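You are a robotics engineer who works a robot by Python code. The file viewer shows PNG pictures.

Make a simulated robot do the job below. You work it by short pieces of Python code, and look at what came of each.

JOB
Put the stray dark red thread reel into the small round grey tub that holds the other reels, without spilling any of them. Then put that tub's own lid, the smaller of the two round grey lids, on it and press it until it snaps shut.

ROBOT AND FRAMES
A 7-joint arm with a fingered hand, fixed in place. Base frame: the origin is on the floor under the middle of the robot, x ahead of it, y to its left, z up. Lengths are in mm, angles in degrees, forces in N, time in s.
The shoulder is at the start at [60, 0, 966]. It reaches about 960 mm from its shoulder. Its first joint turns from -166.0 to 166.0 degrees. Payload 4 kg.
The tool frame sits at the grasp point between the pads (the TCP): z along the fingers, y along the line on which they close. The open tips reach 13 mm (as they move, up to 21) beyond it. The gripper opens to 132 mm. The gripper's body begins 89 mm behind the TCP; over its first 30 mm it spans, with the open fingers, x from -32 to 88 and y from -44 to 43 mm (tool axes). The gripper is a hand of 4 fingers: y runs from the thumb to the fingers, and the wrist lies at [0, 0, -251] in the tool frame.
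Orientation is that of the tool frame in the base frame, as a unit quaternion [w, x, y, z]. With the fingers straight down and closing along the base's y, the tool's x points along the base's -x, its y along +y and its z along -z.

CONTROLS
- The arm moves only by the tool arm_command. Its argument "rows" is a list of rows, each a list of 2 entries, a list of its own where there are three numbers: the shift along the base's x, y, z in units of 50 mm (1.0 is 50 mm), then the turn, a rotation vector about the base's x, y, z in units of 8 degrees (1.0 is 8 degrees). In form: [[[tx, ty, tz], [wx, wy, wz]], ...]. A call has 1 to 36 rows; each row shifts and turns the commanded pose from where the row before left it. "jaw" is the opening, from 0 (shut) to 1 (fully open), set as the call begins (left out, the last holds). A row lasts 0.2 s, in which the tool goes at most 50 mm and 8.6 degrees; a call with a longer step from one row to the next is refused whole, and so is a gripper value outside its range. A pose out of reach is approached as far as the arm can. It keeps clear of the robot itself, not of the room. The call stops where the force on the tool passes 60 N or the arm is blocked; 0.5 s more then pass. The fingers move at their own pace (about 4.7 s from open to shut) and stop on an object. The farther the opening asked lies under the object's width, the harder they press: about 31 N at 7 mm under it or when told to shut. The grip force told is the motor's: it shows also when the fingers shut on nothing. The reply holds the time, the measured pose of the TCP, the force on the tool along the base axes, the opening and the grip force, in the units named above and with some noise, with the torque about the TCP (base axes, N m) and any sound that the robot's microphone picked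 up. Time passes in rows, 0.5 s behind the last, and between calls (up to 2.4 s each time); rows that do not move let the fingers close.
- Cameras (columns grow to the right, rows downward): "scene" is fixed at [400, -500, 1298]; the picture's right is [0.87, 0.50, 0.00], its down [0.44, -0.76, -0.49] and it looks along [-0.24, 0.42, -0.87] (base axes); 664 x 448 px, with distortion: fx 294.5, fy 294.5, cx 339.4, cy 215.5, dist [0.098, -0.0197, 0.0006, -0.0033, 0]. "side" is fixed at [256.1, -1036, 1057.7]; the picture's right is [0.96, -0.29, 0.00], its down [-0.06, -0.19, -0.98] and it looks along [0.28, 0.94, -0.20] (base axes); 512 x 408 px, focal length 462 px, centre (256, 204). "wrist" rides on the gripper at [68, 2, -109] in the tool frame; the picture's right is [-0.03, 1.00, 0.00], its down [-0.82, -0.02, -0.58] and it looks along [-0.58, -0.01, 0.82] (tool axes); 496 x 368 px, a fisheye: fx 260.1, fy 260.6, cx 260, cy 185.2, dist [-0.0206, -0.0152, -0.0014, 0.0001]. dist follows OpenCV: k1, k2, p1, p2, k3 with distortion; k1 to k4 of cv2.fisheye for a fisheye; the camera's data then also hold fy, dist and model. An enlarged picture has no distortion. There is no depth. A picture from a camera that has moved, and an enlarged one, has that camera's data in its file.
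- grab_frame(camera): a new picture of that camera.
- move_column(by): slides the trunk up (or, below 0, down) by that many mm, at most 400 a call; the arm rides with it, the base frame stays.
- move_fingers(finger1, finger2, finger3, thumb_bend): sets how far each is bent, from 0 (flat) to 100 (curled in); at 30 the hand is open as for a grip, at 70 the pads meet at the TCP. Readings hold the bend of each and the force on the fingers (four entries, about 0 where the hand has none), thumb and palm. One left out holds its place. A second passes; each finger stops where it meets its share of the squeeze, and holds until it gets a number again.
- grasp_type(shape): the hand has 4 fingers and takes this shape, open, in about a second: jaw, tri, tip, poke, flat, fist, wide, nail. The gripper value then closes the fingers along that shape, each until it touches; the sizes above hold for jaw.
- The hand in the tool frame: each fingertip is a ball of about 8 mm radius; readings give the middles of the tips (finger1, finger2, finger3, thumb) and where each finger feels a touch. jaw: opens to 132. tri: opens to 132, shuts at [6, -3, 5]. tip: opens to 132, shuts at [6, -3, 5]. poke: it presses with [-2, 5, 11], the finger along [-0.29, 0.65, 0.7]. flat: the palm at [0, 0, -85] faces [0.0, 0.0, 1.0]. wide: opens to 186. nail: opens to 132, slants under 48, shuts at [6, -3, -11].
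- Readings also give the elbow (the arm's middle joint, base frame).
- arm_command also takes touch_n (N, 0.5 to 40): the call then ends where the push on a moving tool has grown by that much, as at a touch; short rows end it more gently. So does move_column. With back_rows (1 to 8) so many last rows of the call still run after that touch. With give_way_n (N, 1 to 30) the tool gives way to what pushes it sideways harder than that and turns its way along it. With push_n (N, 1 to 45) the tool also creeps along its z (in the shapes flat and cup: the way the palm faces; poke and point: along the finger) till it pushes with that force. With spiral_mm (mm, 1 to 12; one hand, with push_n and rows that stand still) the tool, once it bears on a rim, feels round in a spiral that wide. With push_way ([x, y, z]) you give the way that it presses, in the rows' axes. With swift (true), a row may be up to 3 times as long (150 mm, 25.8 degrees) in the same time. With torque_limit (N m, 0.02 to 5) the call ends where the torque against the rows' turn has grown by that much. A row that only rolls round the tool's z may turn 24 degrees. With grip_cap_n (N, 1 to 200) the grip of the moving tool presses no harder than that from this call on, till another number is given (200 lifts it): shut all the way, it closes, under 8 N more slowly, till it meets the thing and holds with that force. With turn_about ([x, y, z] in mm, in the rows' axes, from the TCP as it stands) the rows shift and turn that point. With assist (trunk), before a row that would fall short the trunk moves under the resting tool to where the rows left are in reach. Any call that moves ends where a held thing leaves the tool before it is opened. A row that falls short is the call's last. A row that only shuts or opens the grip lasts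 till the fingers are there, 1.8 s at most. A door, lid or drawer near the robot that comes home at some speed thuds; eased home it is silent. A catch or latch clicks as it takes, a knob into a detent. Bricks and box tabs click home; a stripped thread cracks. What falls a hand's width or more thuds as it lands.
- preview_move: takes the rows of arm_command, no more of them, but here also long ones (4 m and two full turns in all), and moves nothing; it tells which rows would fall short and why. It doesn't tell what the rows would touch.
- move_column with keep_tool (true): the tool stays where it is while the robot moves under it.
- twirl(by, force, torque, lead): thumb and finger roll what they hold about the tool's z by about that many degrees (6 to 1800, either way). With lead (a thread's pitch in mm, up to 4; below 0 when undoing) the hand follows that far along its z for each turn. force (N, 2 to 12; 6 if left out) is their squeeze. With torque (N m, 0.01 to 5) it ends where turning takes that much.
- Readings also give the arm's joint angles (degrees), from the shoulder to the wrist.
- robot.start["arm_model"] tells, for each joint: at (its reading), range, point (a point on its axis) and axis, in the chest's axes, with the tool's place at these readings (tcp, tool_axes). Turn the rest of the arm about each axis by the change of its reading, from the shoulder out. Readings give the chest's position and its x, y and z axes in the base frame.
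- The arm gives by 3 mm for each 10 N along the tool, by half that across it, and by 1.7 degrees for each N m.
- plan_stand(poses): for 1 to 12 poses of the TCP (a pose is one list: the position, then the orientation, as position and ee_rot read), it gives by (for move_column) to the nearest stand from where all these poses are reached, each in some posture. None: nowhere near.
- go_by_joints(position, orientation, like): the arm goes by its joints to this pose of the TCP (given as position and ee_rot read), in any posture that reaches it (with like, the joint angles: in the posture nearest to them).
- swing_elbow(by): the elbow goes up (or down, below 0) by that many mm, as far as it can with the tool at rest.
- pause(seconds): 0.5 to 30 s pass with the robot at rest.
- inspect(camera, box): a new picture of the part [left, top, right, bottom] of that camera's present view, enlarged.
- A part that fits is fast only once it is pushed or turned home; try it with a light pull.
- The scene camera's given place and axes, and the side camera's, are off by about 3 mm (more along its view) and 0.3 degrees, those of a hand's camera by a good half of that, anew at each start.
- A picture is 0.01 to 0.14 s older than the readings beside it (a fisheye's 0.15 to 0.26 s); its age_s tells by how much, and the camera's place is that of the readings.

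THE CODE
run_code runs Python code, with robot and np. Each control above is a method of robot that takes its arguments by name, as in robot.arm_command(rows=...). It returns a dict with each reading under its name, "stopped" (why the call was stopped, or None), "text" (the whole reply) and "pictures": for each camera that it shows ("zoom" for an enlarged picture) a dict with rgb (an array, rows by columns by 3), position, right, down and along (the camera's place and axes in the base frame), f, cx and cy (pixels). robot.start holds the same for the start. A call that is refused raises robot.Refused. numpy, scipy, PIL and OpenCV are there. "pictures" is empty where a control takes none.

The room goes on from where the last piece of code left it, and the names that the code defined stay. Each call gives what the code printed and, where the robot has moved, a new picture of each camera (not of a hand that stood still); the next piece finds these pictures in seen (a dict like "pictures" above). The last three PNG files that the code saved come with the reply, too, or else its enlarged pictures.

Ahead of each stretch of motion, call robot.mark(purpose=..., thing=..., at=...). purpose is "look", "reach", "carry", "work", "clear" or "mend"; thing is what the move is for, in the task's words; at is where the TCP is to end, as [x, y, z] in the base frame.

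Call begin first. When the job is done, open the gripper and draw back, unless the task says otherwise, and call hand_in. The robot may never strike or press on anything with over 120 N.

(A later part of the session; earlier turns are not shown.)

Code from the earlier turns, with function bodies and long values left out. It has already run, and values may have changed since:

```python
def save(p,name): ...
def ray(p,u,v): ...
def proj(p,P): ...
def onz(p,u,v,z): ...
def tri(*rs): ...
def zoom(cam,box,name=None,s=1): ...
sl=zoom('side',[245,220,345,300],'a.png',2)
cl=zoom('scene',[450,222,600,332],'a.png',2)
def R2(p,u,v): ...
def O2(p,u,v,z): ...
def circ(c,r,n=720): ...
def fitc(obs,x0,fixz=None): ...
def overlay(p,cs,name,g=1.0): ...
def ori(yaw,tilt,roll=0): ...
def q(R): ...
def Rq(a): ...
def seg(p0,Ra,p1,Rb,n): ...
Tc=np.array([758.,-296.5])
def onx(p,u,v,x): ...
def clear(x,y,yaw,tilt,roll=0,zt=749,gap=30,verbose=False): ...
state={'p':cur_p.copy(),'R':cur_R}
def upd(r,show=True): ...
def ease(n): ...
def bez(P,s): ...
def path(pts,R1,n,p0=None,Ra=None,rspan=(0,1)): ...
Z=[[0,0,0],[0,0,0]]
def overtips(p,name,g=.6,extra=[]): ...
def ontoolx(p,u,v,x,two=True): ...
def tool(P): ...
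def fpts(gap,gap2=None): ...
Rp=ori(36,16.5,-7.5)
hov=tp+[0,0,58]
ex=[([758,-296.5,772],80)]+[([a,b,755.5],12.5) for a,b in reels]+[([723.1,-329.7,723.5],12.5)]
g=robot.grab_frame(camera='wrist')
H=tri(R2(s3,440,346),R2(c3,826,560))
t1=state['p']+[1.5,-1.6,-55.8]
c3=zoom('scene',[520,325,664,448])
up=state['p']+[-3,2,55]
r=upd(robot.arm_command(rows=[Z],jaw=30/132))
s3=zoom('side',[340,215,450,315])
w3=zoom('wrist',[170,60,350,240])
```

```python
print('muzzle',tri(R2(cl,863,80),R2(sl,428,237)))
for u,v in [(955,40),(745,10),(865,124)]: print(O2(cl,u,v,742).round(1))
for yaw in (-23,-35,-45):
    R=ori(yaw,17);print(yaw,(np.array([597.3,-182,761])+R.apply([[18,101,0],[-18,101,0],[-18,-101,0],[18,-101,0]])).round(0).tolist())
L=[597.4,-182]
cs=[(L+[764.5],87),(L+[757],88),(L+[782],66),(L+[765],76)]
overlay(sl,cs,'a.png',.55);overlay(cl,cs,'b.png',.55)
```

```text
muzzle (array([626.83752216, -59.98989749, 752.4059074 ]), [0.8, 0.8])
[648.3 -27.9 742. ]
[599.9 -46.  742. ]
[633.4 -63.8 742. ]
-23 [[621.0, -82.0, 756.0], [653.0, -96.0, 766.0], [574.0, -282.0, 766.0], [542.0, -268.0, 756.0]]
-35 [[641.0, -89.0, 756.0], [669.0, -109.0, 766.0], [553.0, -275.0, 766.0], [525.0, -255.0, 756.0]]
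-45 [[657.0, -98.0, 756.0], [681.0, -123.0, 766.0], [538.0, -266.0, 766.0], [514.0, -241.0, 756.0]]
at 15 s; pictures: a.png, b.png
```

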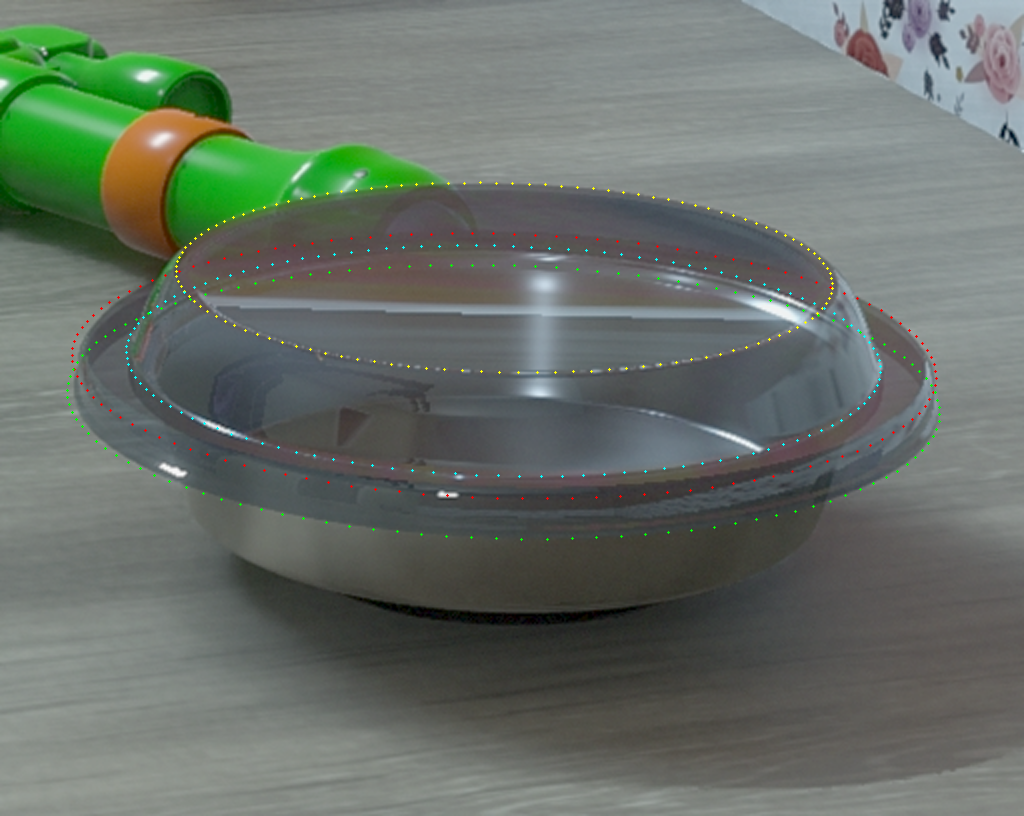

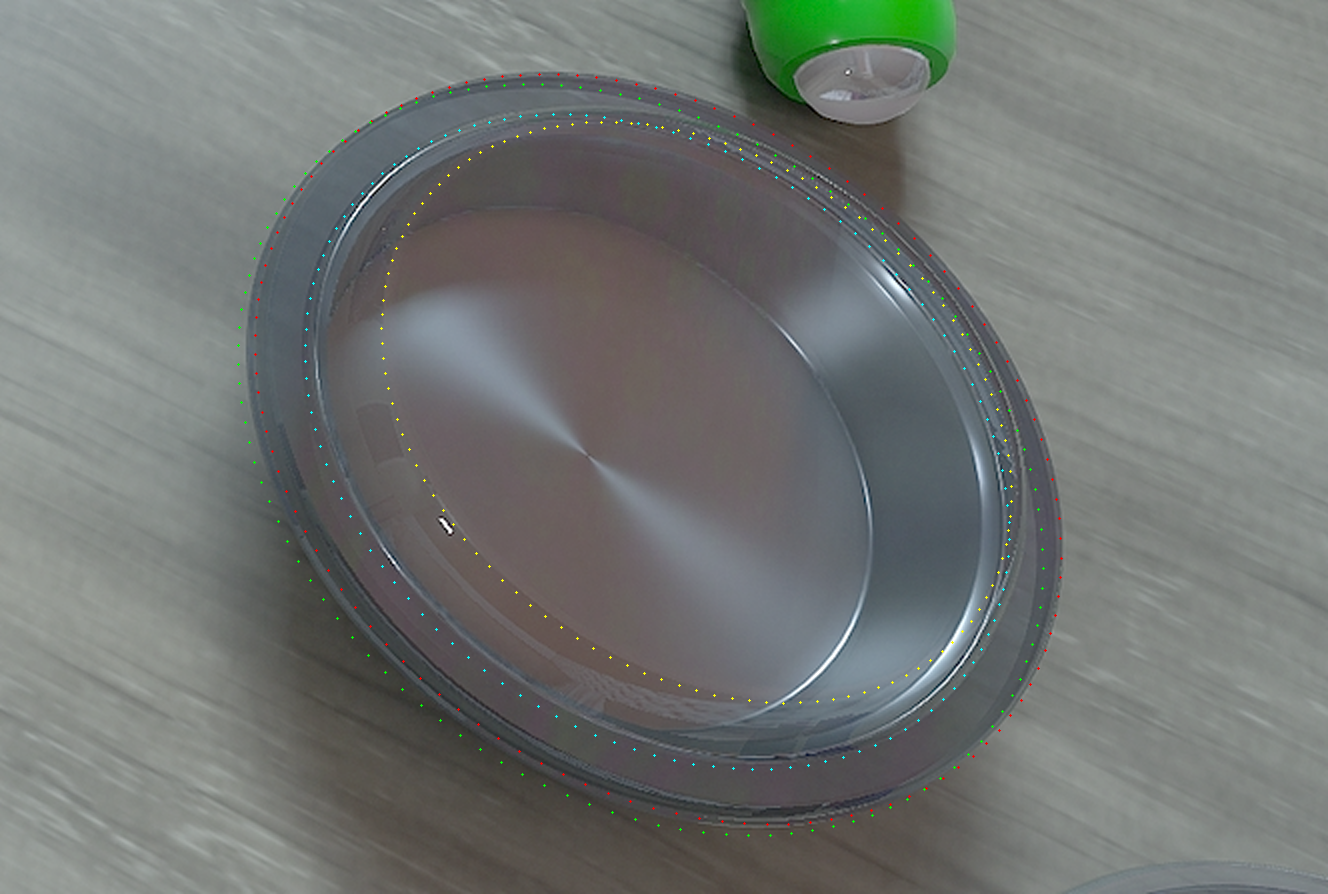

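```python
cmd={'p':hov+[1.5,-1.6,-57.3],'R':Rp}
def go(pts,R1,n,show=True,rspan=(0,1),tail=0,**kw):
    rows=path(pts,R1,n,cmd['p'],cmd['R'],rspan)+[Z]*tail
    r=upd(robot.arm_command(rows=rows,**kw),show)
    if r['stopped']: cmd['p']=state['p'].copy();cmd['R']=state['R']
    else: cmd['p']=np.array(pts[-1],float);cmd['R']=R1
    print('stopped',r['stopped'],'err',(state['p']-np.array(pts[-1])).round(1),(state['R']*R1.inv()).as_rotvec(degrees=True).round(1))
    return r
up=cmd['p']+[-1,0,48]
robot.mark(purpose='clear',thing='stray dark red thread reel',at=up.round(1).tolist())
r=go([up],Rp,4,show=False)
Lc=np.array([597.8,-181.4,761.])
Rl=ori(-35,17)
tl_=Lc+[.6,0,0]-Rl.apply([0,0,-13])
hl=tl_+[0,0,62]
robot.mark(purpose='reach',thing='smaller round grey lid',at=tl_.round(1).tolist())
r=go([up+[-15,10,35],hl+[20,-20,40],hl],Rl,15,show=False,jaw=1.0,grip_cap_n=200)
r=upd(robot.grasp_type(shape='wide'))
s4=zoom('side',[235,195,355,295]);w4=zoom('wrist',[40,0,470,330]);c4=zoom('scene',[440,205,620,345])
for p,n in ((s4,'a.png'),(c4,'b.png'),(w4,'c.png')): overtips(p,n,extra=[([597.8,-181.4,764.5],86.7)])
```

```text
stopped None err [-1.4  1.  -0.7] [-0.1 -0.1  0.3]
stopped None err [-0.3  1.5 -1.2] [-0.   0.1  0.2]
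clock: 20.3
position: [601.1, -182.1, 809.7]
ee_rot: [0.142, 0.296, 0.944, -0.045]
ft_force: [-0.3, 0.7, -0.1]
torque: [0.01, -0.03, 0.0]
finger_gap: 185.4
gripper_force: 0.0
shape: wide
bend: [2.0, 2.0, 4.0, 0.0]
finger forces: [0.0, 0.0, 0.0, 0.0, 0.0, 0.0]
fingertips: [[17.9, 101.6, -11.5], [-18.0, 102.3, -11.8], [-18.5, -101.2, -12.4], [17.5, -101.3, -13.7]]
joint angles: [13.1, 33.9, -4.4, 100.0, -5.8, 30.1, -66.9]
elbow: [290.7, -56.9, 1252.3]
trunk travel left (down, up): [-411.0, 179.0]
chest position: [0.9, 0.1, 965.6]
chest axes: [[1.0, -0.0001, -0.0002], [0.0001, 1.0, 0.0], [0.0002, 0.0, 1.0]]
at 20 s; pictures: scene, wrist, side, a.png, b.png, c.png
```

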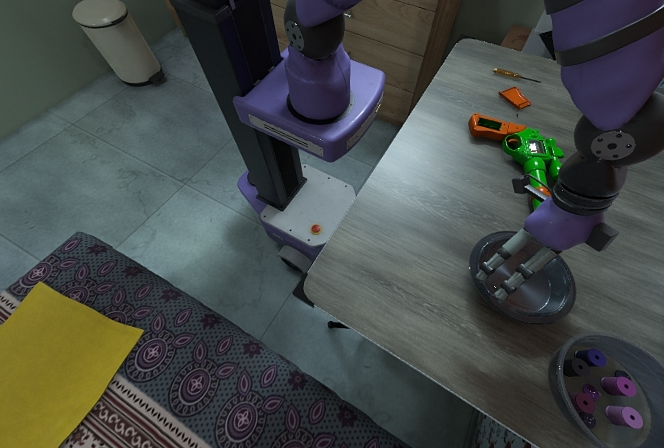

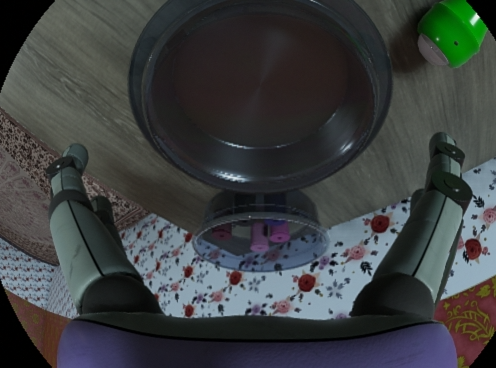

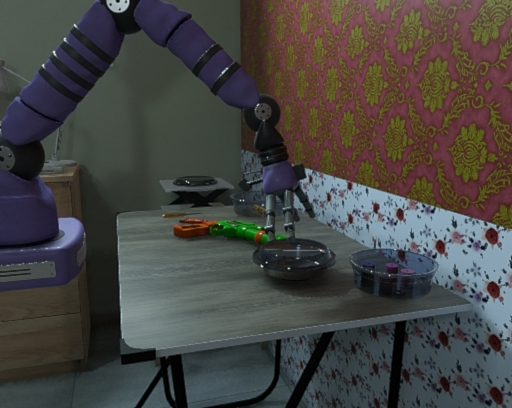

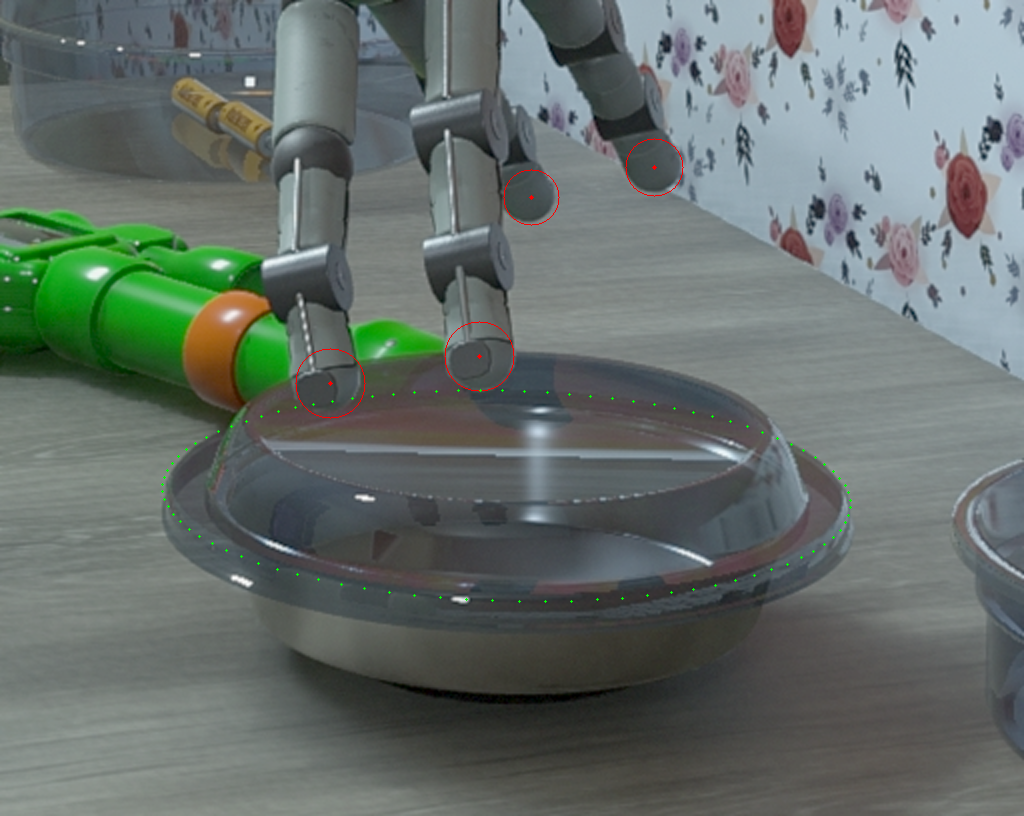

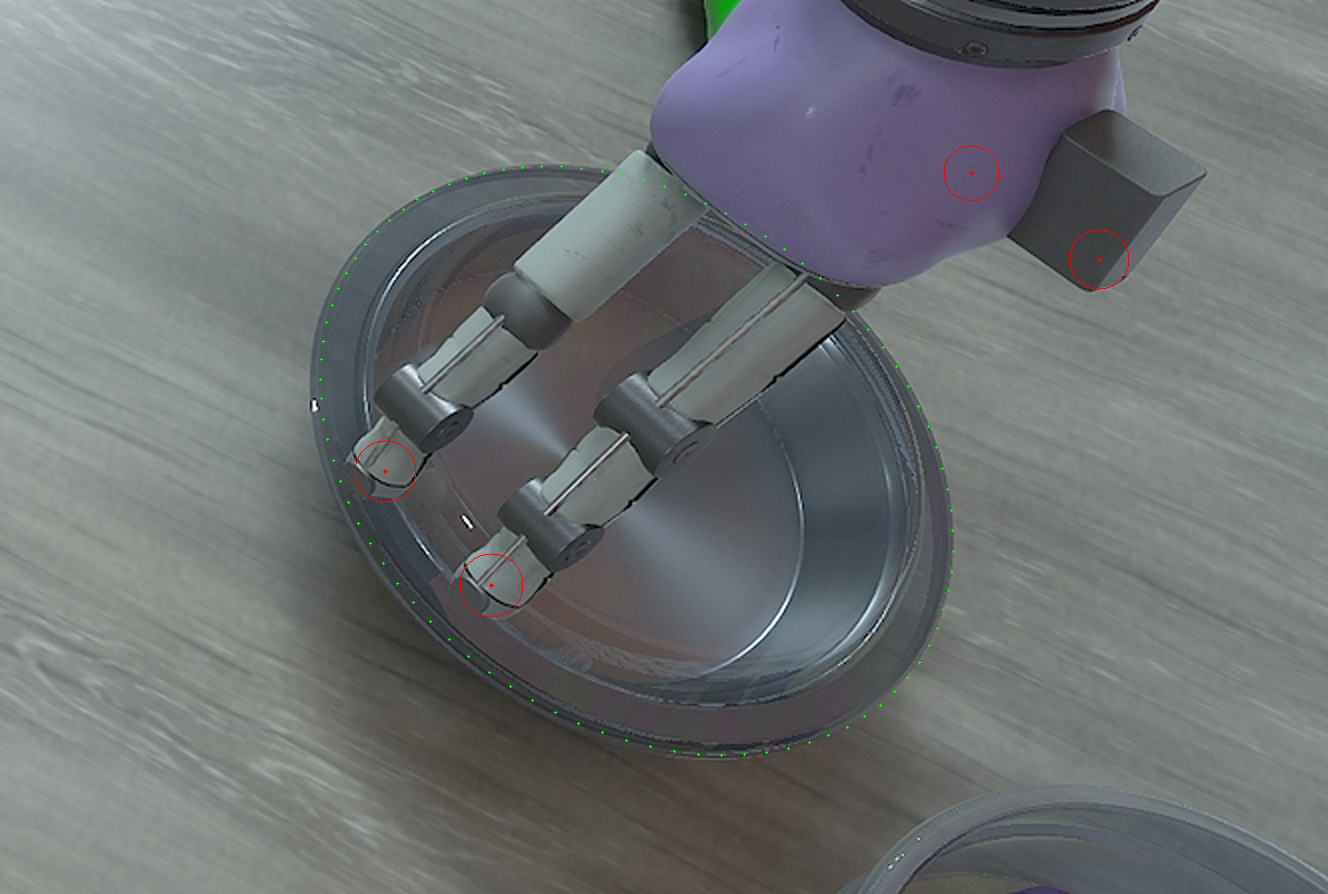

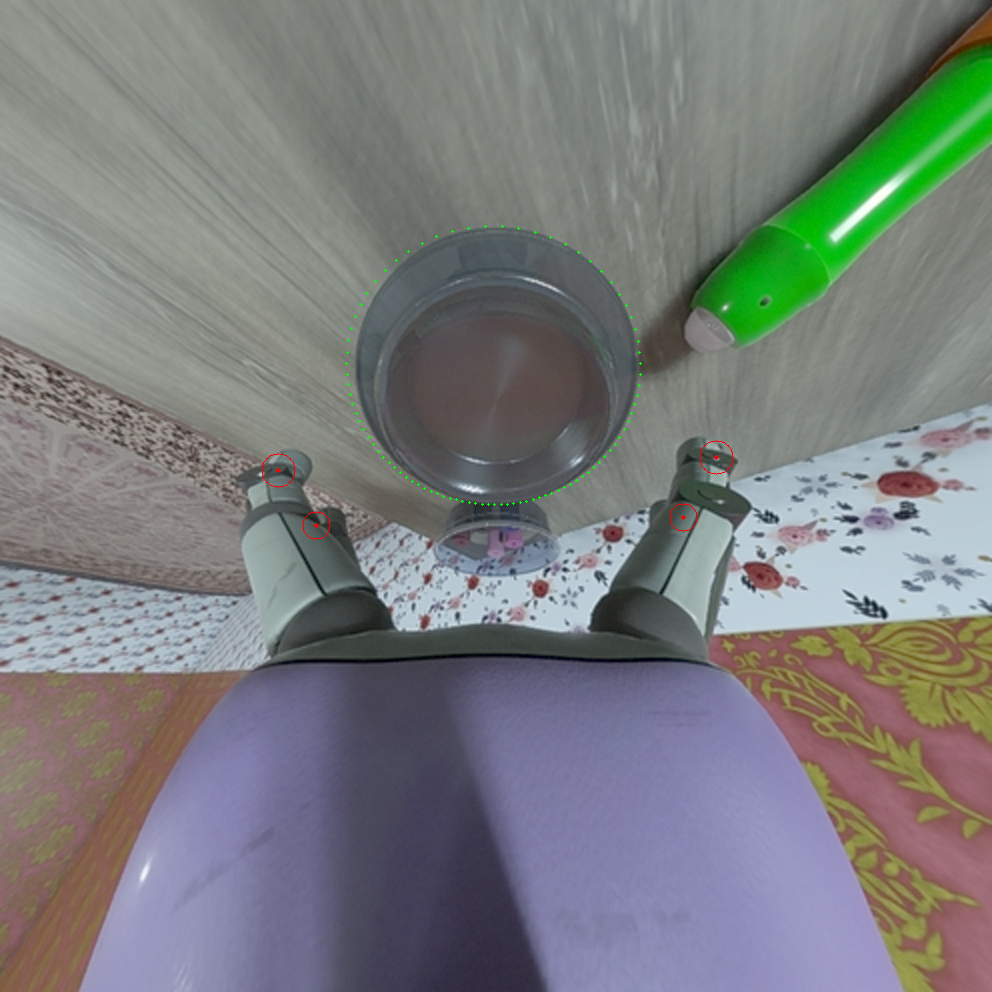

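```python
for n,a,b in [('f3 DIP',(503,262),(578,547)),('f3 PIP',(497,125),(683,448)),('th DIP',(343,278),(447,427))]:
    P,e=tri(R2(s4,*a),R2(c4,*b));print(n,P.round(1),e,tool(P))
st2=zoom('side',[345,232,445,312]);ct2=zoom('scene',[520,325,664,448])
cs=[([758,-296.5,772],80),([758,-296.5,770],84)]
overlay(ct2,cs,'a.png',.6);overlay(st2,cs,'b.png',.6)
se=zoom('side',[245,240,290,276]);overlay(se,[],'c.png',.5)
```

```text
f3 DIP [ 563.9 -263.   845.7] [0.1, 0.1] [-25.5 -87.7 -29.8]
f3 PIP [ 569.4 -242.5  872.8] [0.7, 0.7] [-26.7 -67.8 -57.8]
th DIP [ 530.7 -246.6  840.4] [0.7, 0.7] [ 11.  -93.2 -35.4]
at 20 s; pictures: a.png, b.png, c.png
```

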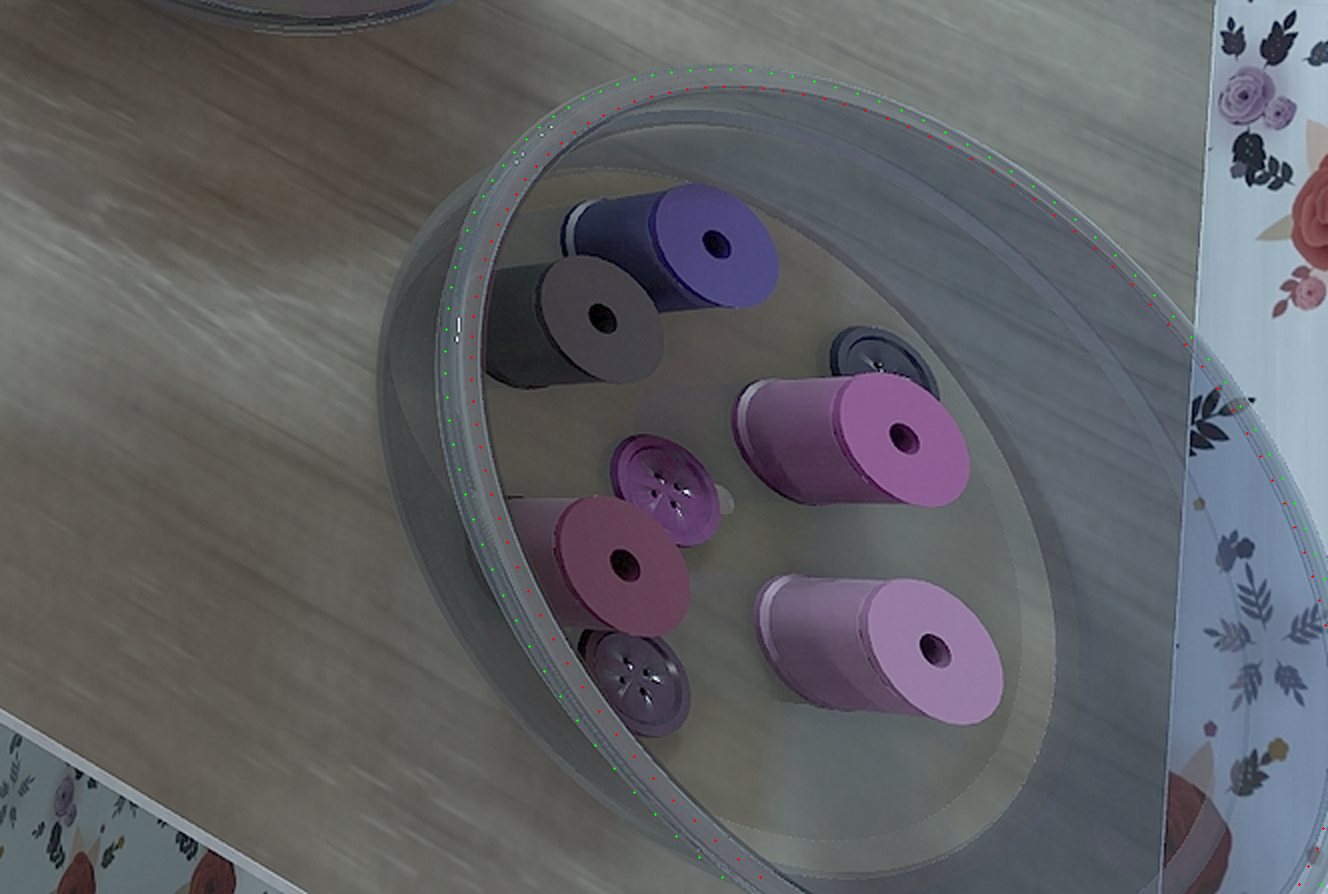

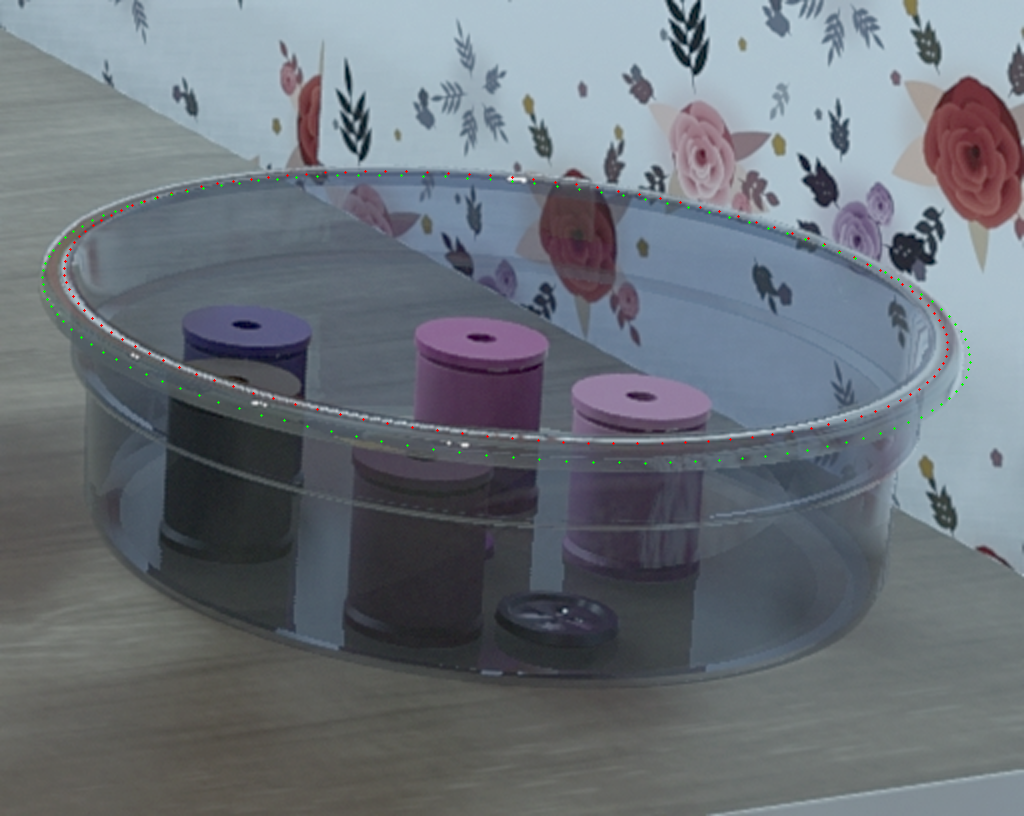

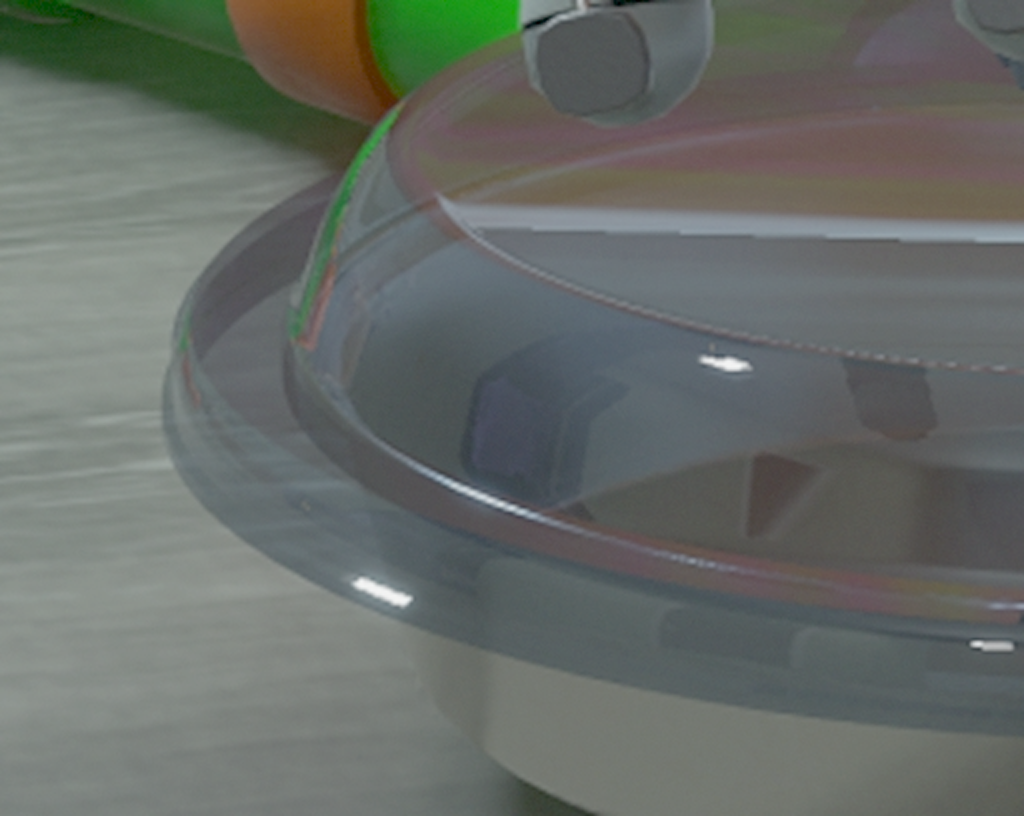

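```python
tl_=np.array([598.2,-181.8,768.5])-Rl.apply([0,0,-14.2])
print(tl_)
robot.mark(purpose='reach',thing='smaller round grey lid',at=tl_.round(1).tolist())
r=go([tl_],Rl,6)
def look_lid(c,z=764.5):
    global s4,w4,c4
    s4=zoom('side',[240,205,350,295]);w4=zoom('wrist',[50,20,470,300]);c4=zoom('scene',[445,212,615,340])
    for p,n in ((s4,'a.png'),(c4,'b.png'),(w4,'c.png')): overtips(p,n,extra=[([c[0],c[1],z],86.7)])
look_lid([597.8,-181.4])
```

```text
[ 601.60085569 -184.18130479  754.92047247]
clock: 22.0
position: [602.0, -183.9, 752.9]
ee_rot: [0.142, 0.296, 0.944, -0.045]
ft_force: [-0.4, 0.6, 0.4]
torque: [0.02, -0.01, 0.01]
finger_gap: 184.9
gripper_force: 0.0
shape: wide
bend: [2.0, 3.0, 5.0, 0.0]
finger forces: [0.1, 0.1, 0.0, 0.0, 0.1, 0.0]
fingertips: [[17.6, 101.6, -13.1], [-18.0, 102.3, -11.8], [-18.6, -100.2, -10.8], [17.5, -101.3, -13.7]]
joint angles: [13.0, 39.6, -4.6, 101.4, -6.4, 23.1, -65.8]
elbow: [313.7, -63.4, 1226.4]
joints allow a turn about the tool's z of: [300.0, -150.0]
trunk travel left (down, up): [-411.0, 179.0]
chest position: [0.9, 0.1, 965.6]
chest axes: [[1.0, -0.0001, -0.0002], [0.0001, 1.0, 0.0], [0.0002, 0.0, 1.0]]
stopped None err [ 0.4  0.3 -2. ] [-0.1 -0.1  0.2]
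at 22 s; pictures: scene, wrist, side, a.png, b.png, c.png
```

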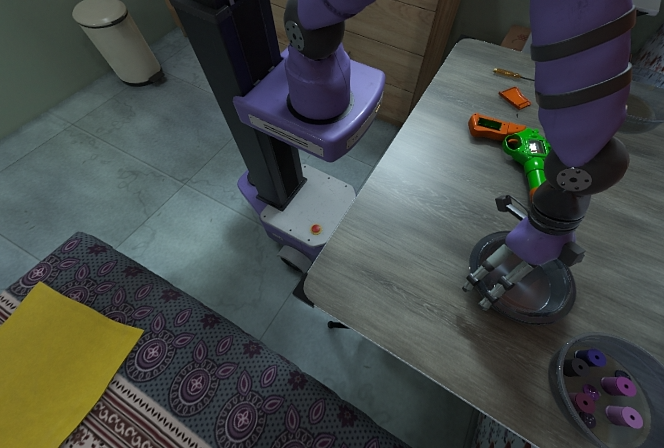

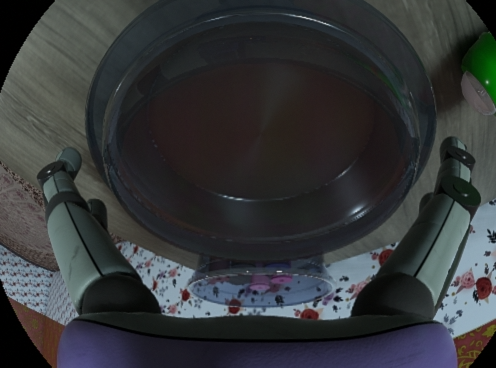

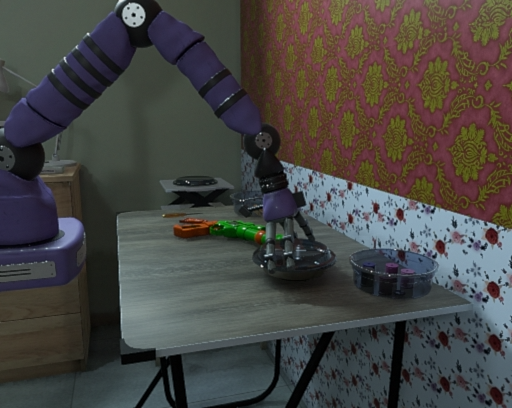

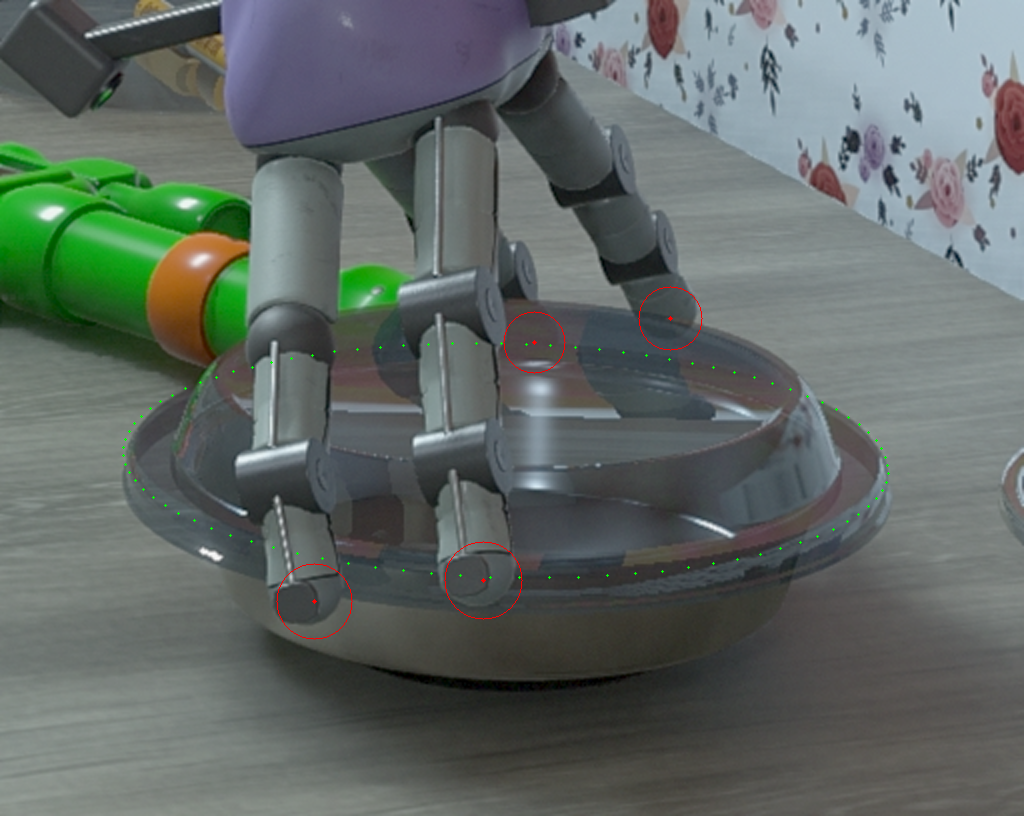

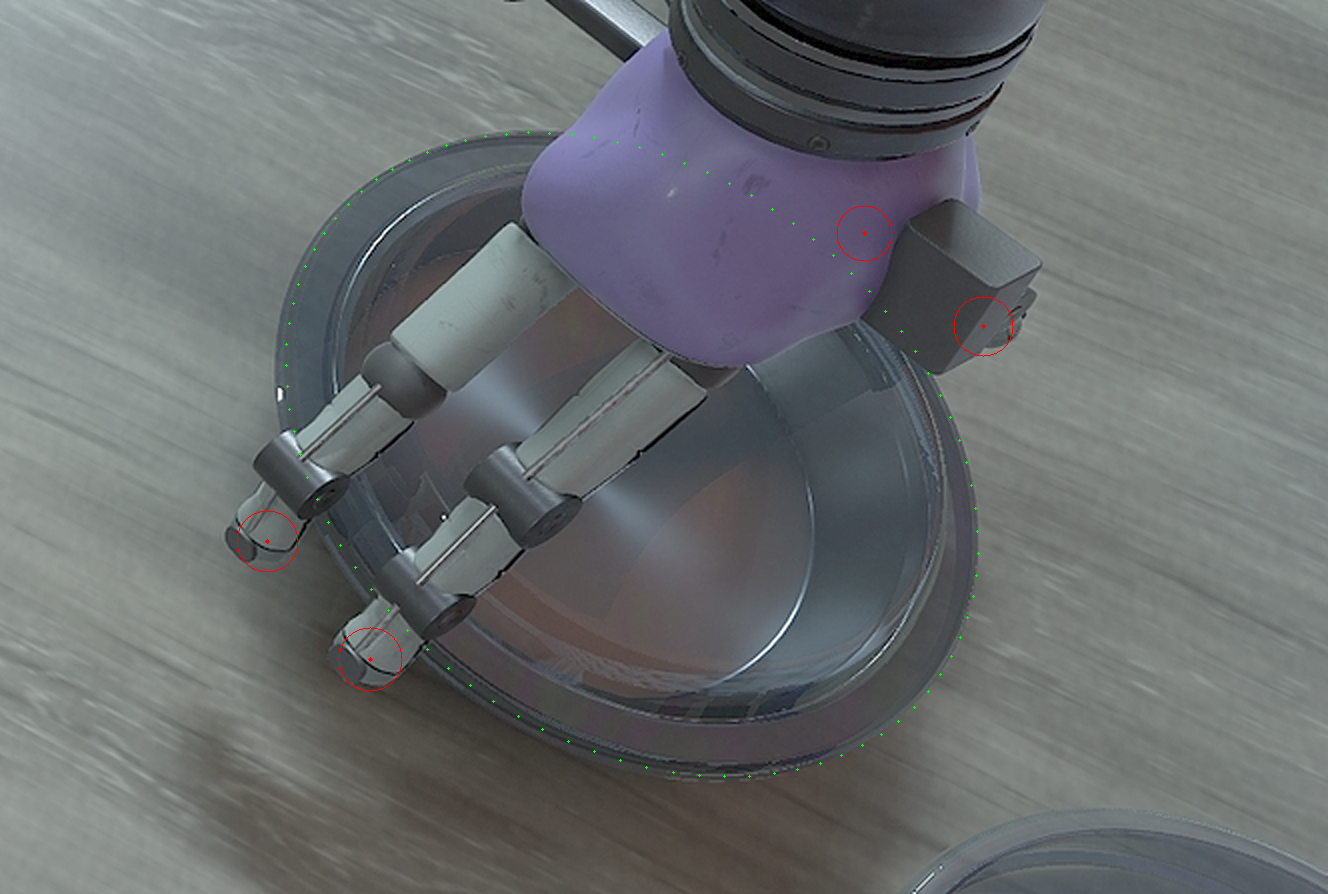

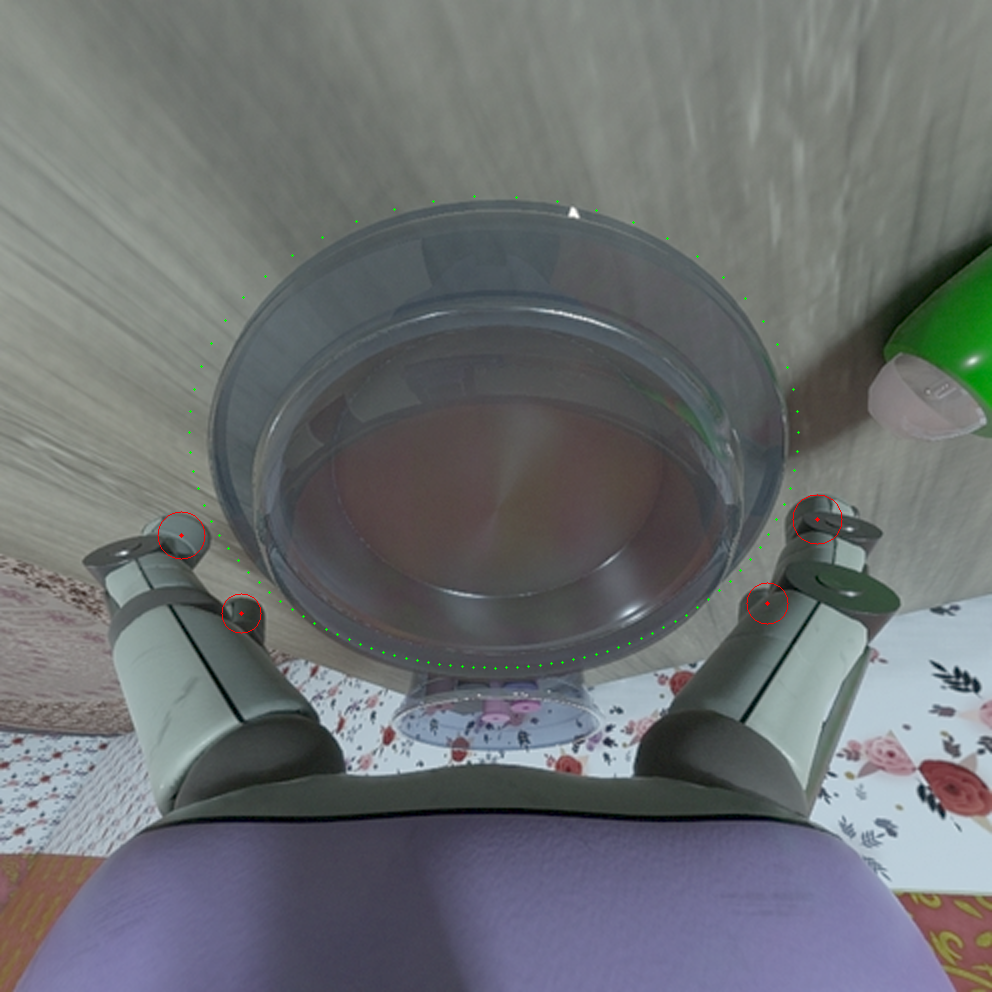

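```python
r=upd(robot.arm_command(rows=[Z,Z,Z],jaw=158/186,grip_cap_n=14))
look_lid([597.8,-181.4])
```

```text
clock: 23.3
position: [603.7, -182.5, 755.2]
ee_rot: [0.144, 0.296, 0.943, -0.043]
ft_force: [-0.3, 0.9, 2.6]
mean force: [-0.06, 0.34, 1.54]
torque: [0.03, -0.12, 0.02]
finger_gap: 169.4
gripper_force: 13.5
shape: wide
bend: [13.0, 16.0, 16.0, 0.0]
finger forces: [12.2, 8.1, 9.6, 0.0, 10.7, 0.0]
fingertips: [[17.9, 92.1, -6.0], [-18.1, 89.1, -5.7], [-17.6, -88.9, -4.3], [19.5, -90.9, -6.7]]
touch: [[18.3, 84.5, -13.8], [-15.6, 85.3, -1.4], [-17.5, -85.0, -2.9], [17.9, -85.9, -10.8]]
joint angles: [13.1, 39.5, -4.4, 101.4, -6.3, 22.9, -65.9]
elbow: [314.8, -63.4, 1225.5]
joints allow a turn about the tool's z of: [300.0, -150.0]
trunk travel left (down, up): [-411.0, 179.0]
chest position: [0.7, 0.2, 965.6]
chest axes: [[1.0, -0.0001, 0.0], [0.0001, 1.0, -0.0001], [0.0, 0.0001, 1.0]]
at 23 s; pictures: scene, wrist, side, a.png, b.png, c.png
```

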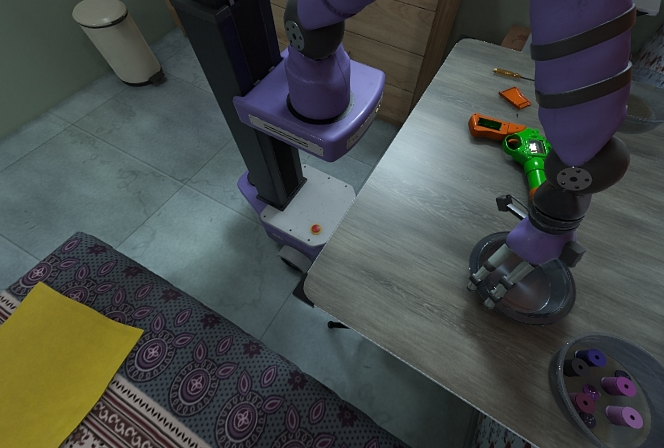

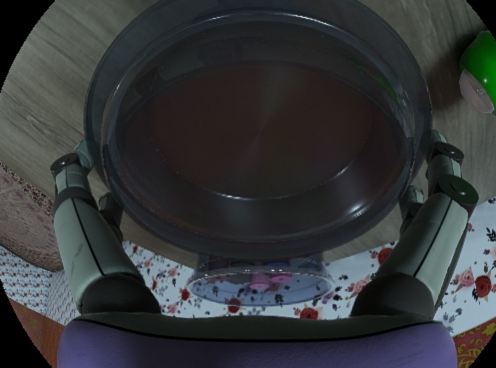

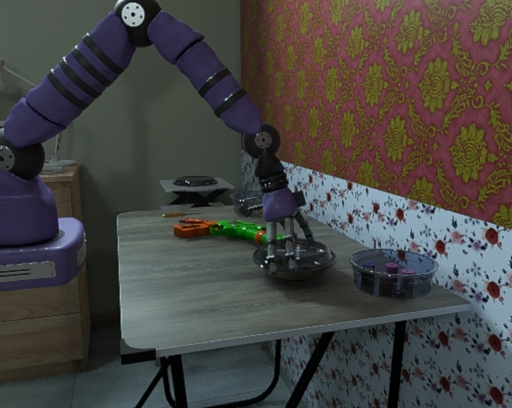

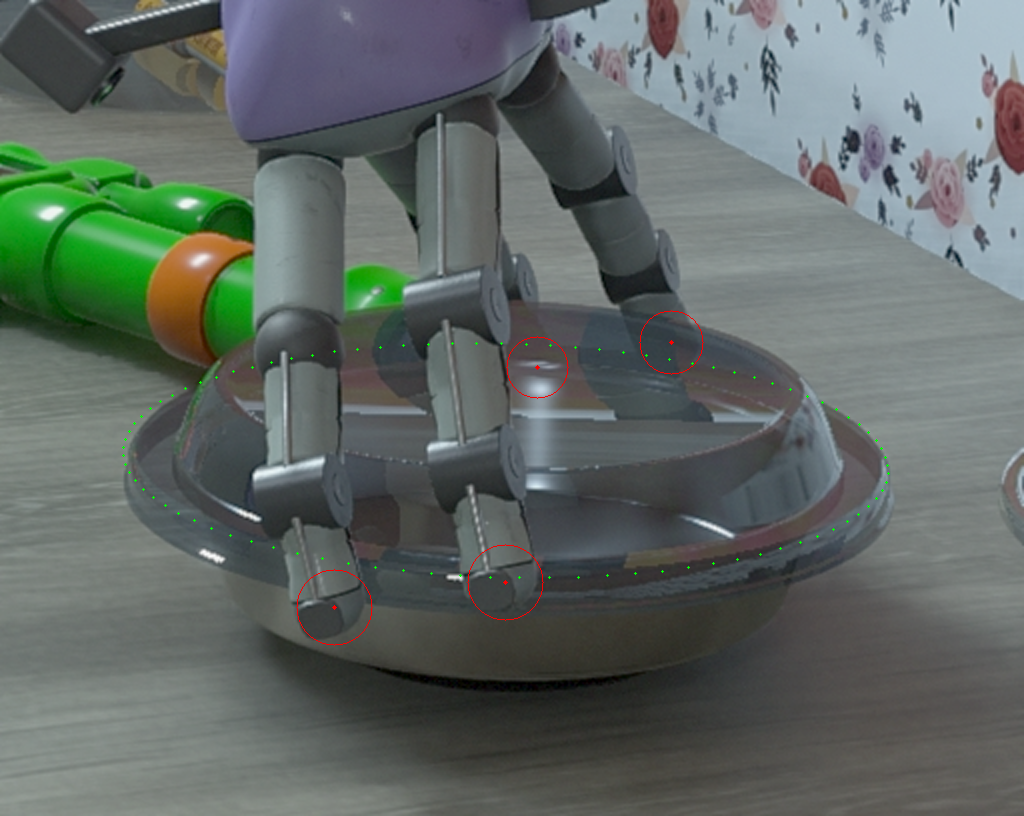

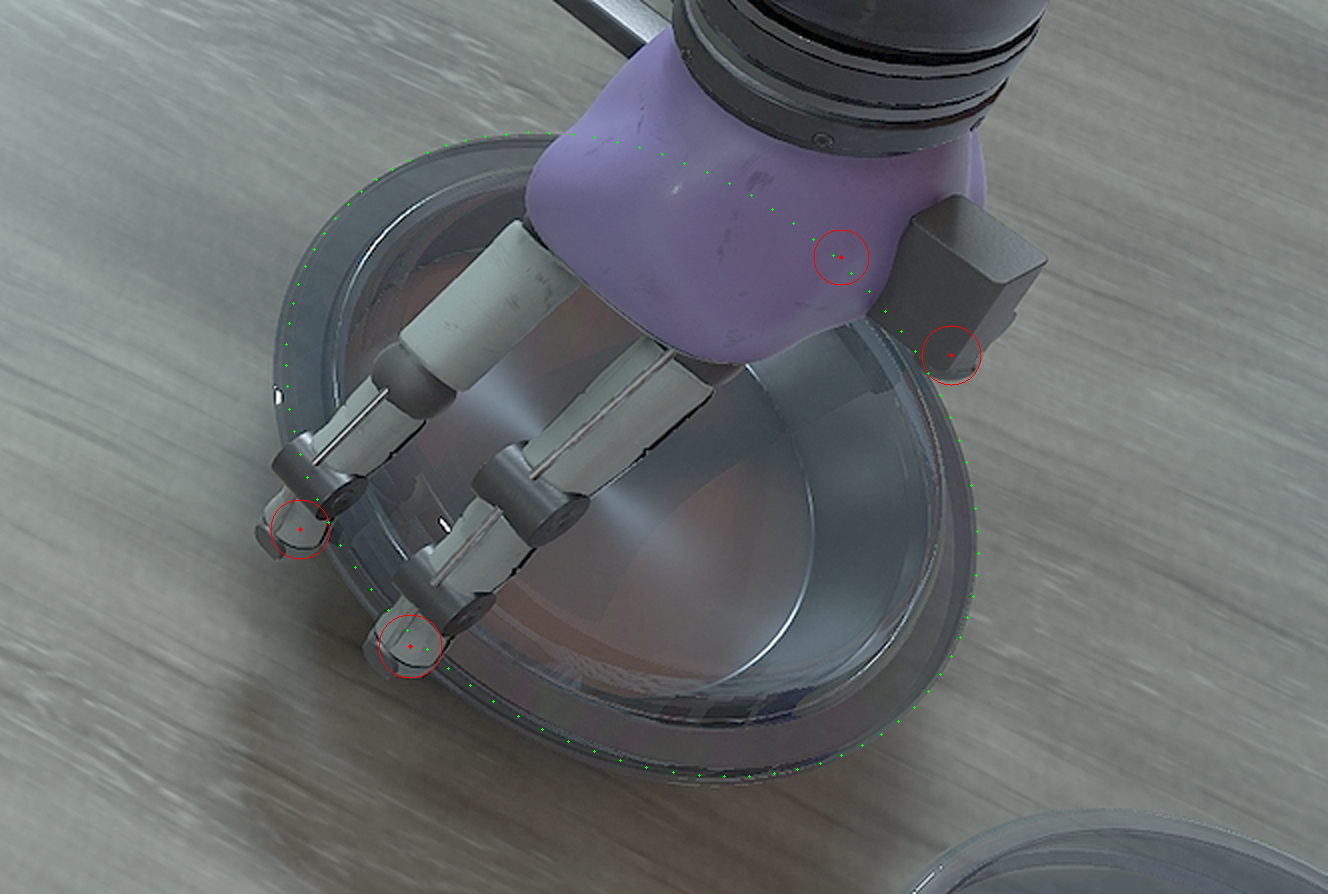

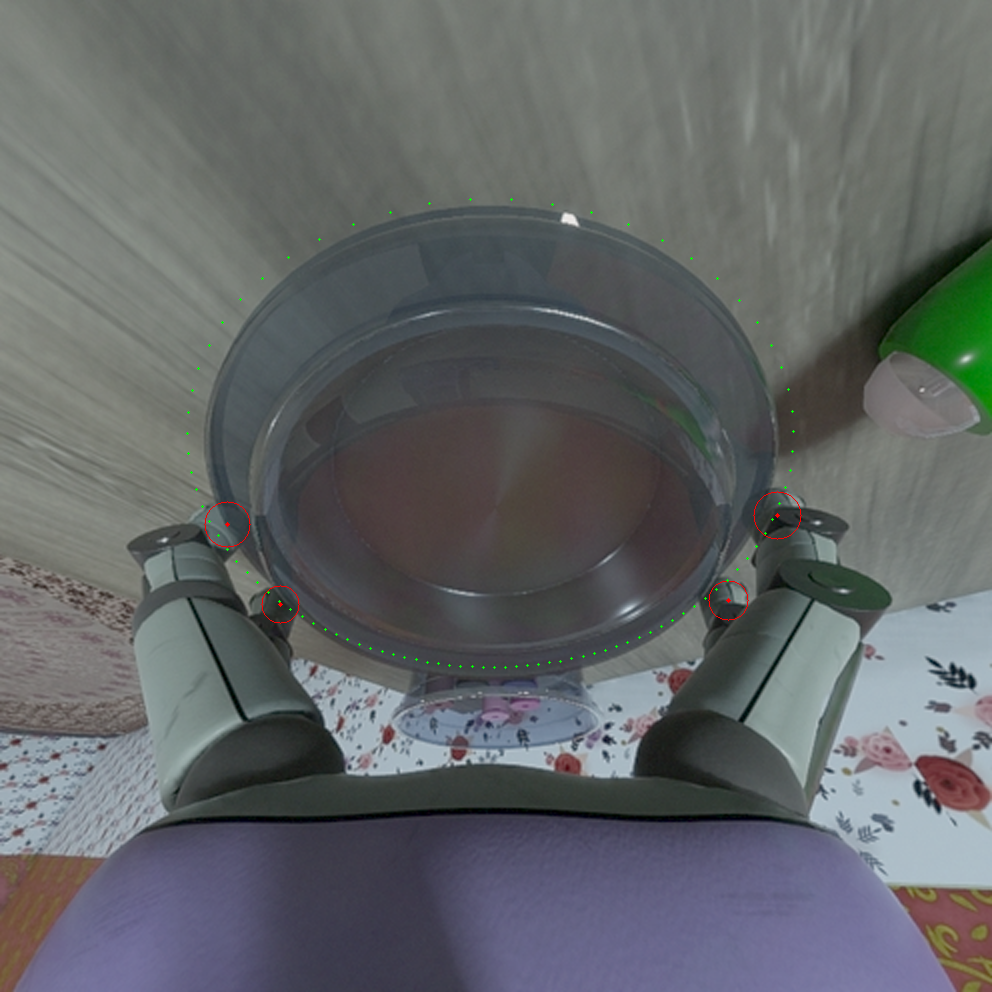

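```python
Rt=ori(-23,17)
tt=np.array([762.0,-298.3,763.])
robot.mark(purpose='carry',thing='smaller round grey lid',at=tt.tolist())
r=go([cmd['p']+[0,0,28]],Rl,5,show=False)
print(r['finger forces'],r.get('touch'),r['ft_force'])
ff=r['finger forces']
if r['stopped'] is None and min(ff[0],ff[1],ff[2],ff[4])>2:
    hv=tt+[0,0,20]
    r=go([cmd['p']+[8,-6,25],hv+[-25,15,22],hv],Rt,12)
    def look_tub(ex=[]):
        global s5,c5,w5
        s5=zoom('side',[342,215,452,303]);c5=zoom('scene',[520,325,664,448]);w5=zoom('wrist',[70,0,450,300])
        for p,n in ((s5,'a.png'),(c5,'b.png'),(w5,'c.png')): overlay(p,ex,n,.6)
    look_tub()
else: look_lid([597.8,-181.4])
```

```text
stopped None err [-1.   1.4  0.9] [-0.1  0.   0.2]
[1.2, 0.3, 1.1, 0.1, 0.6, 0.0] [[17.6, 69.2, 6.7], [-16.5, 66.9, 7.3], [-16.5, -66.7, 7.5], [18.5, -70.0, 7.3]] [0.3, -0.5, 0.3]
at 25 s; pictures: scene, wrist, side, a.png, b.png, c.png
```

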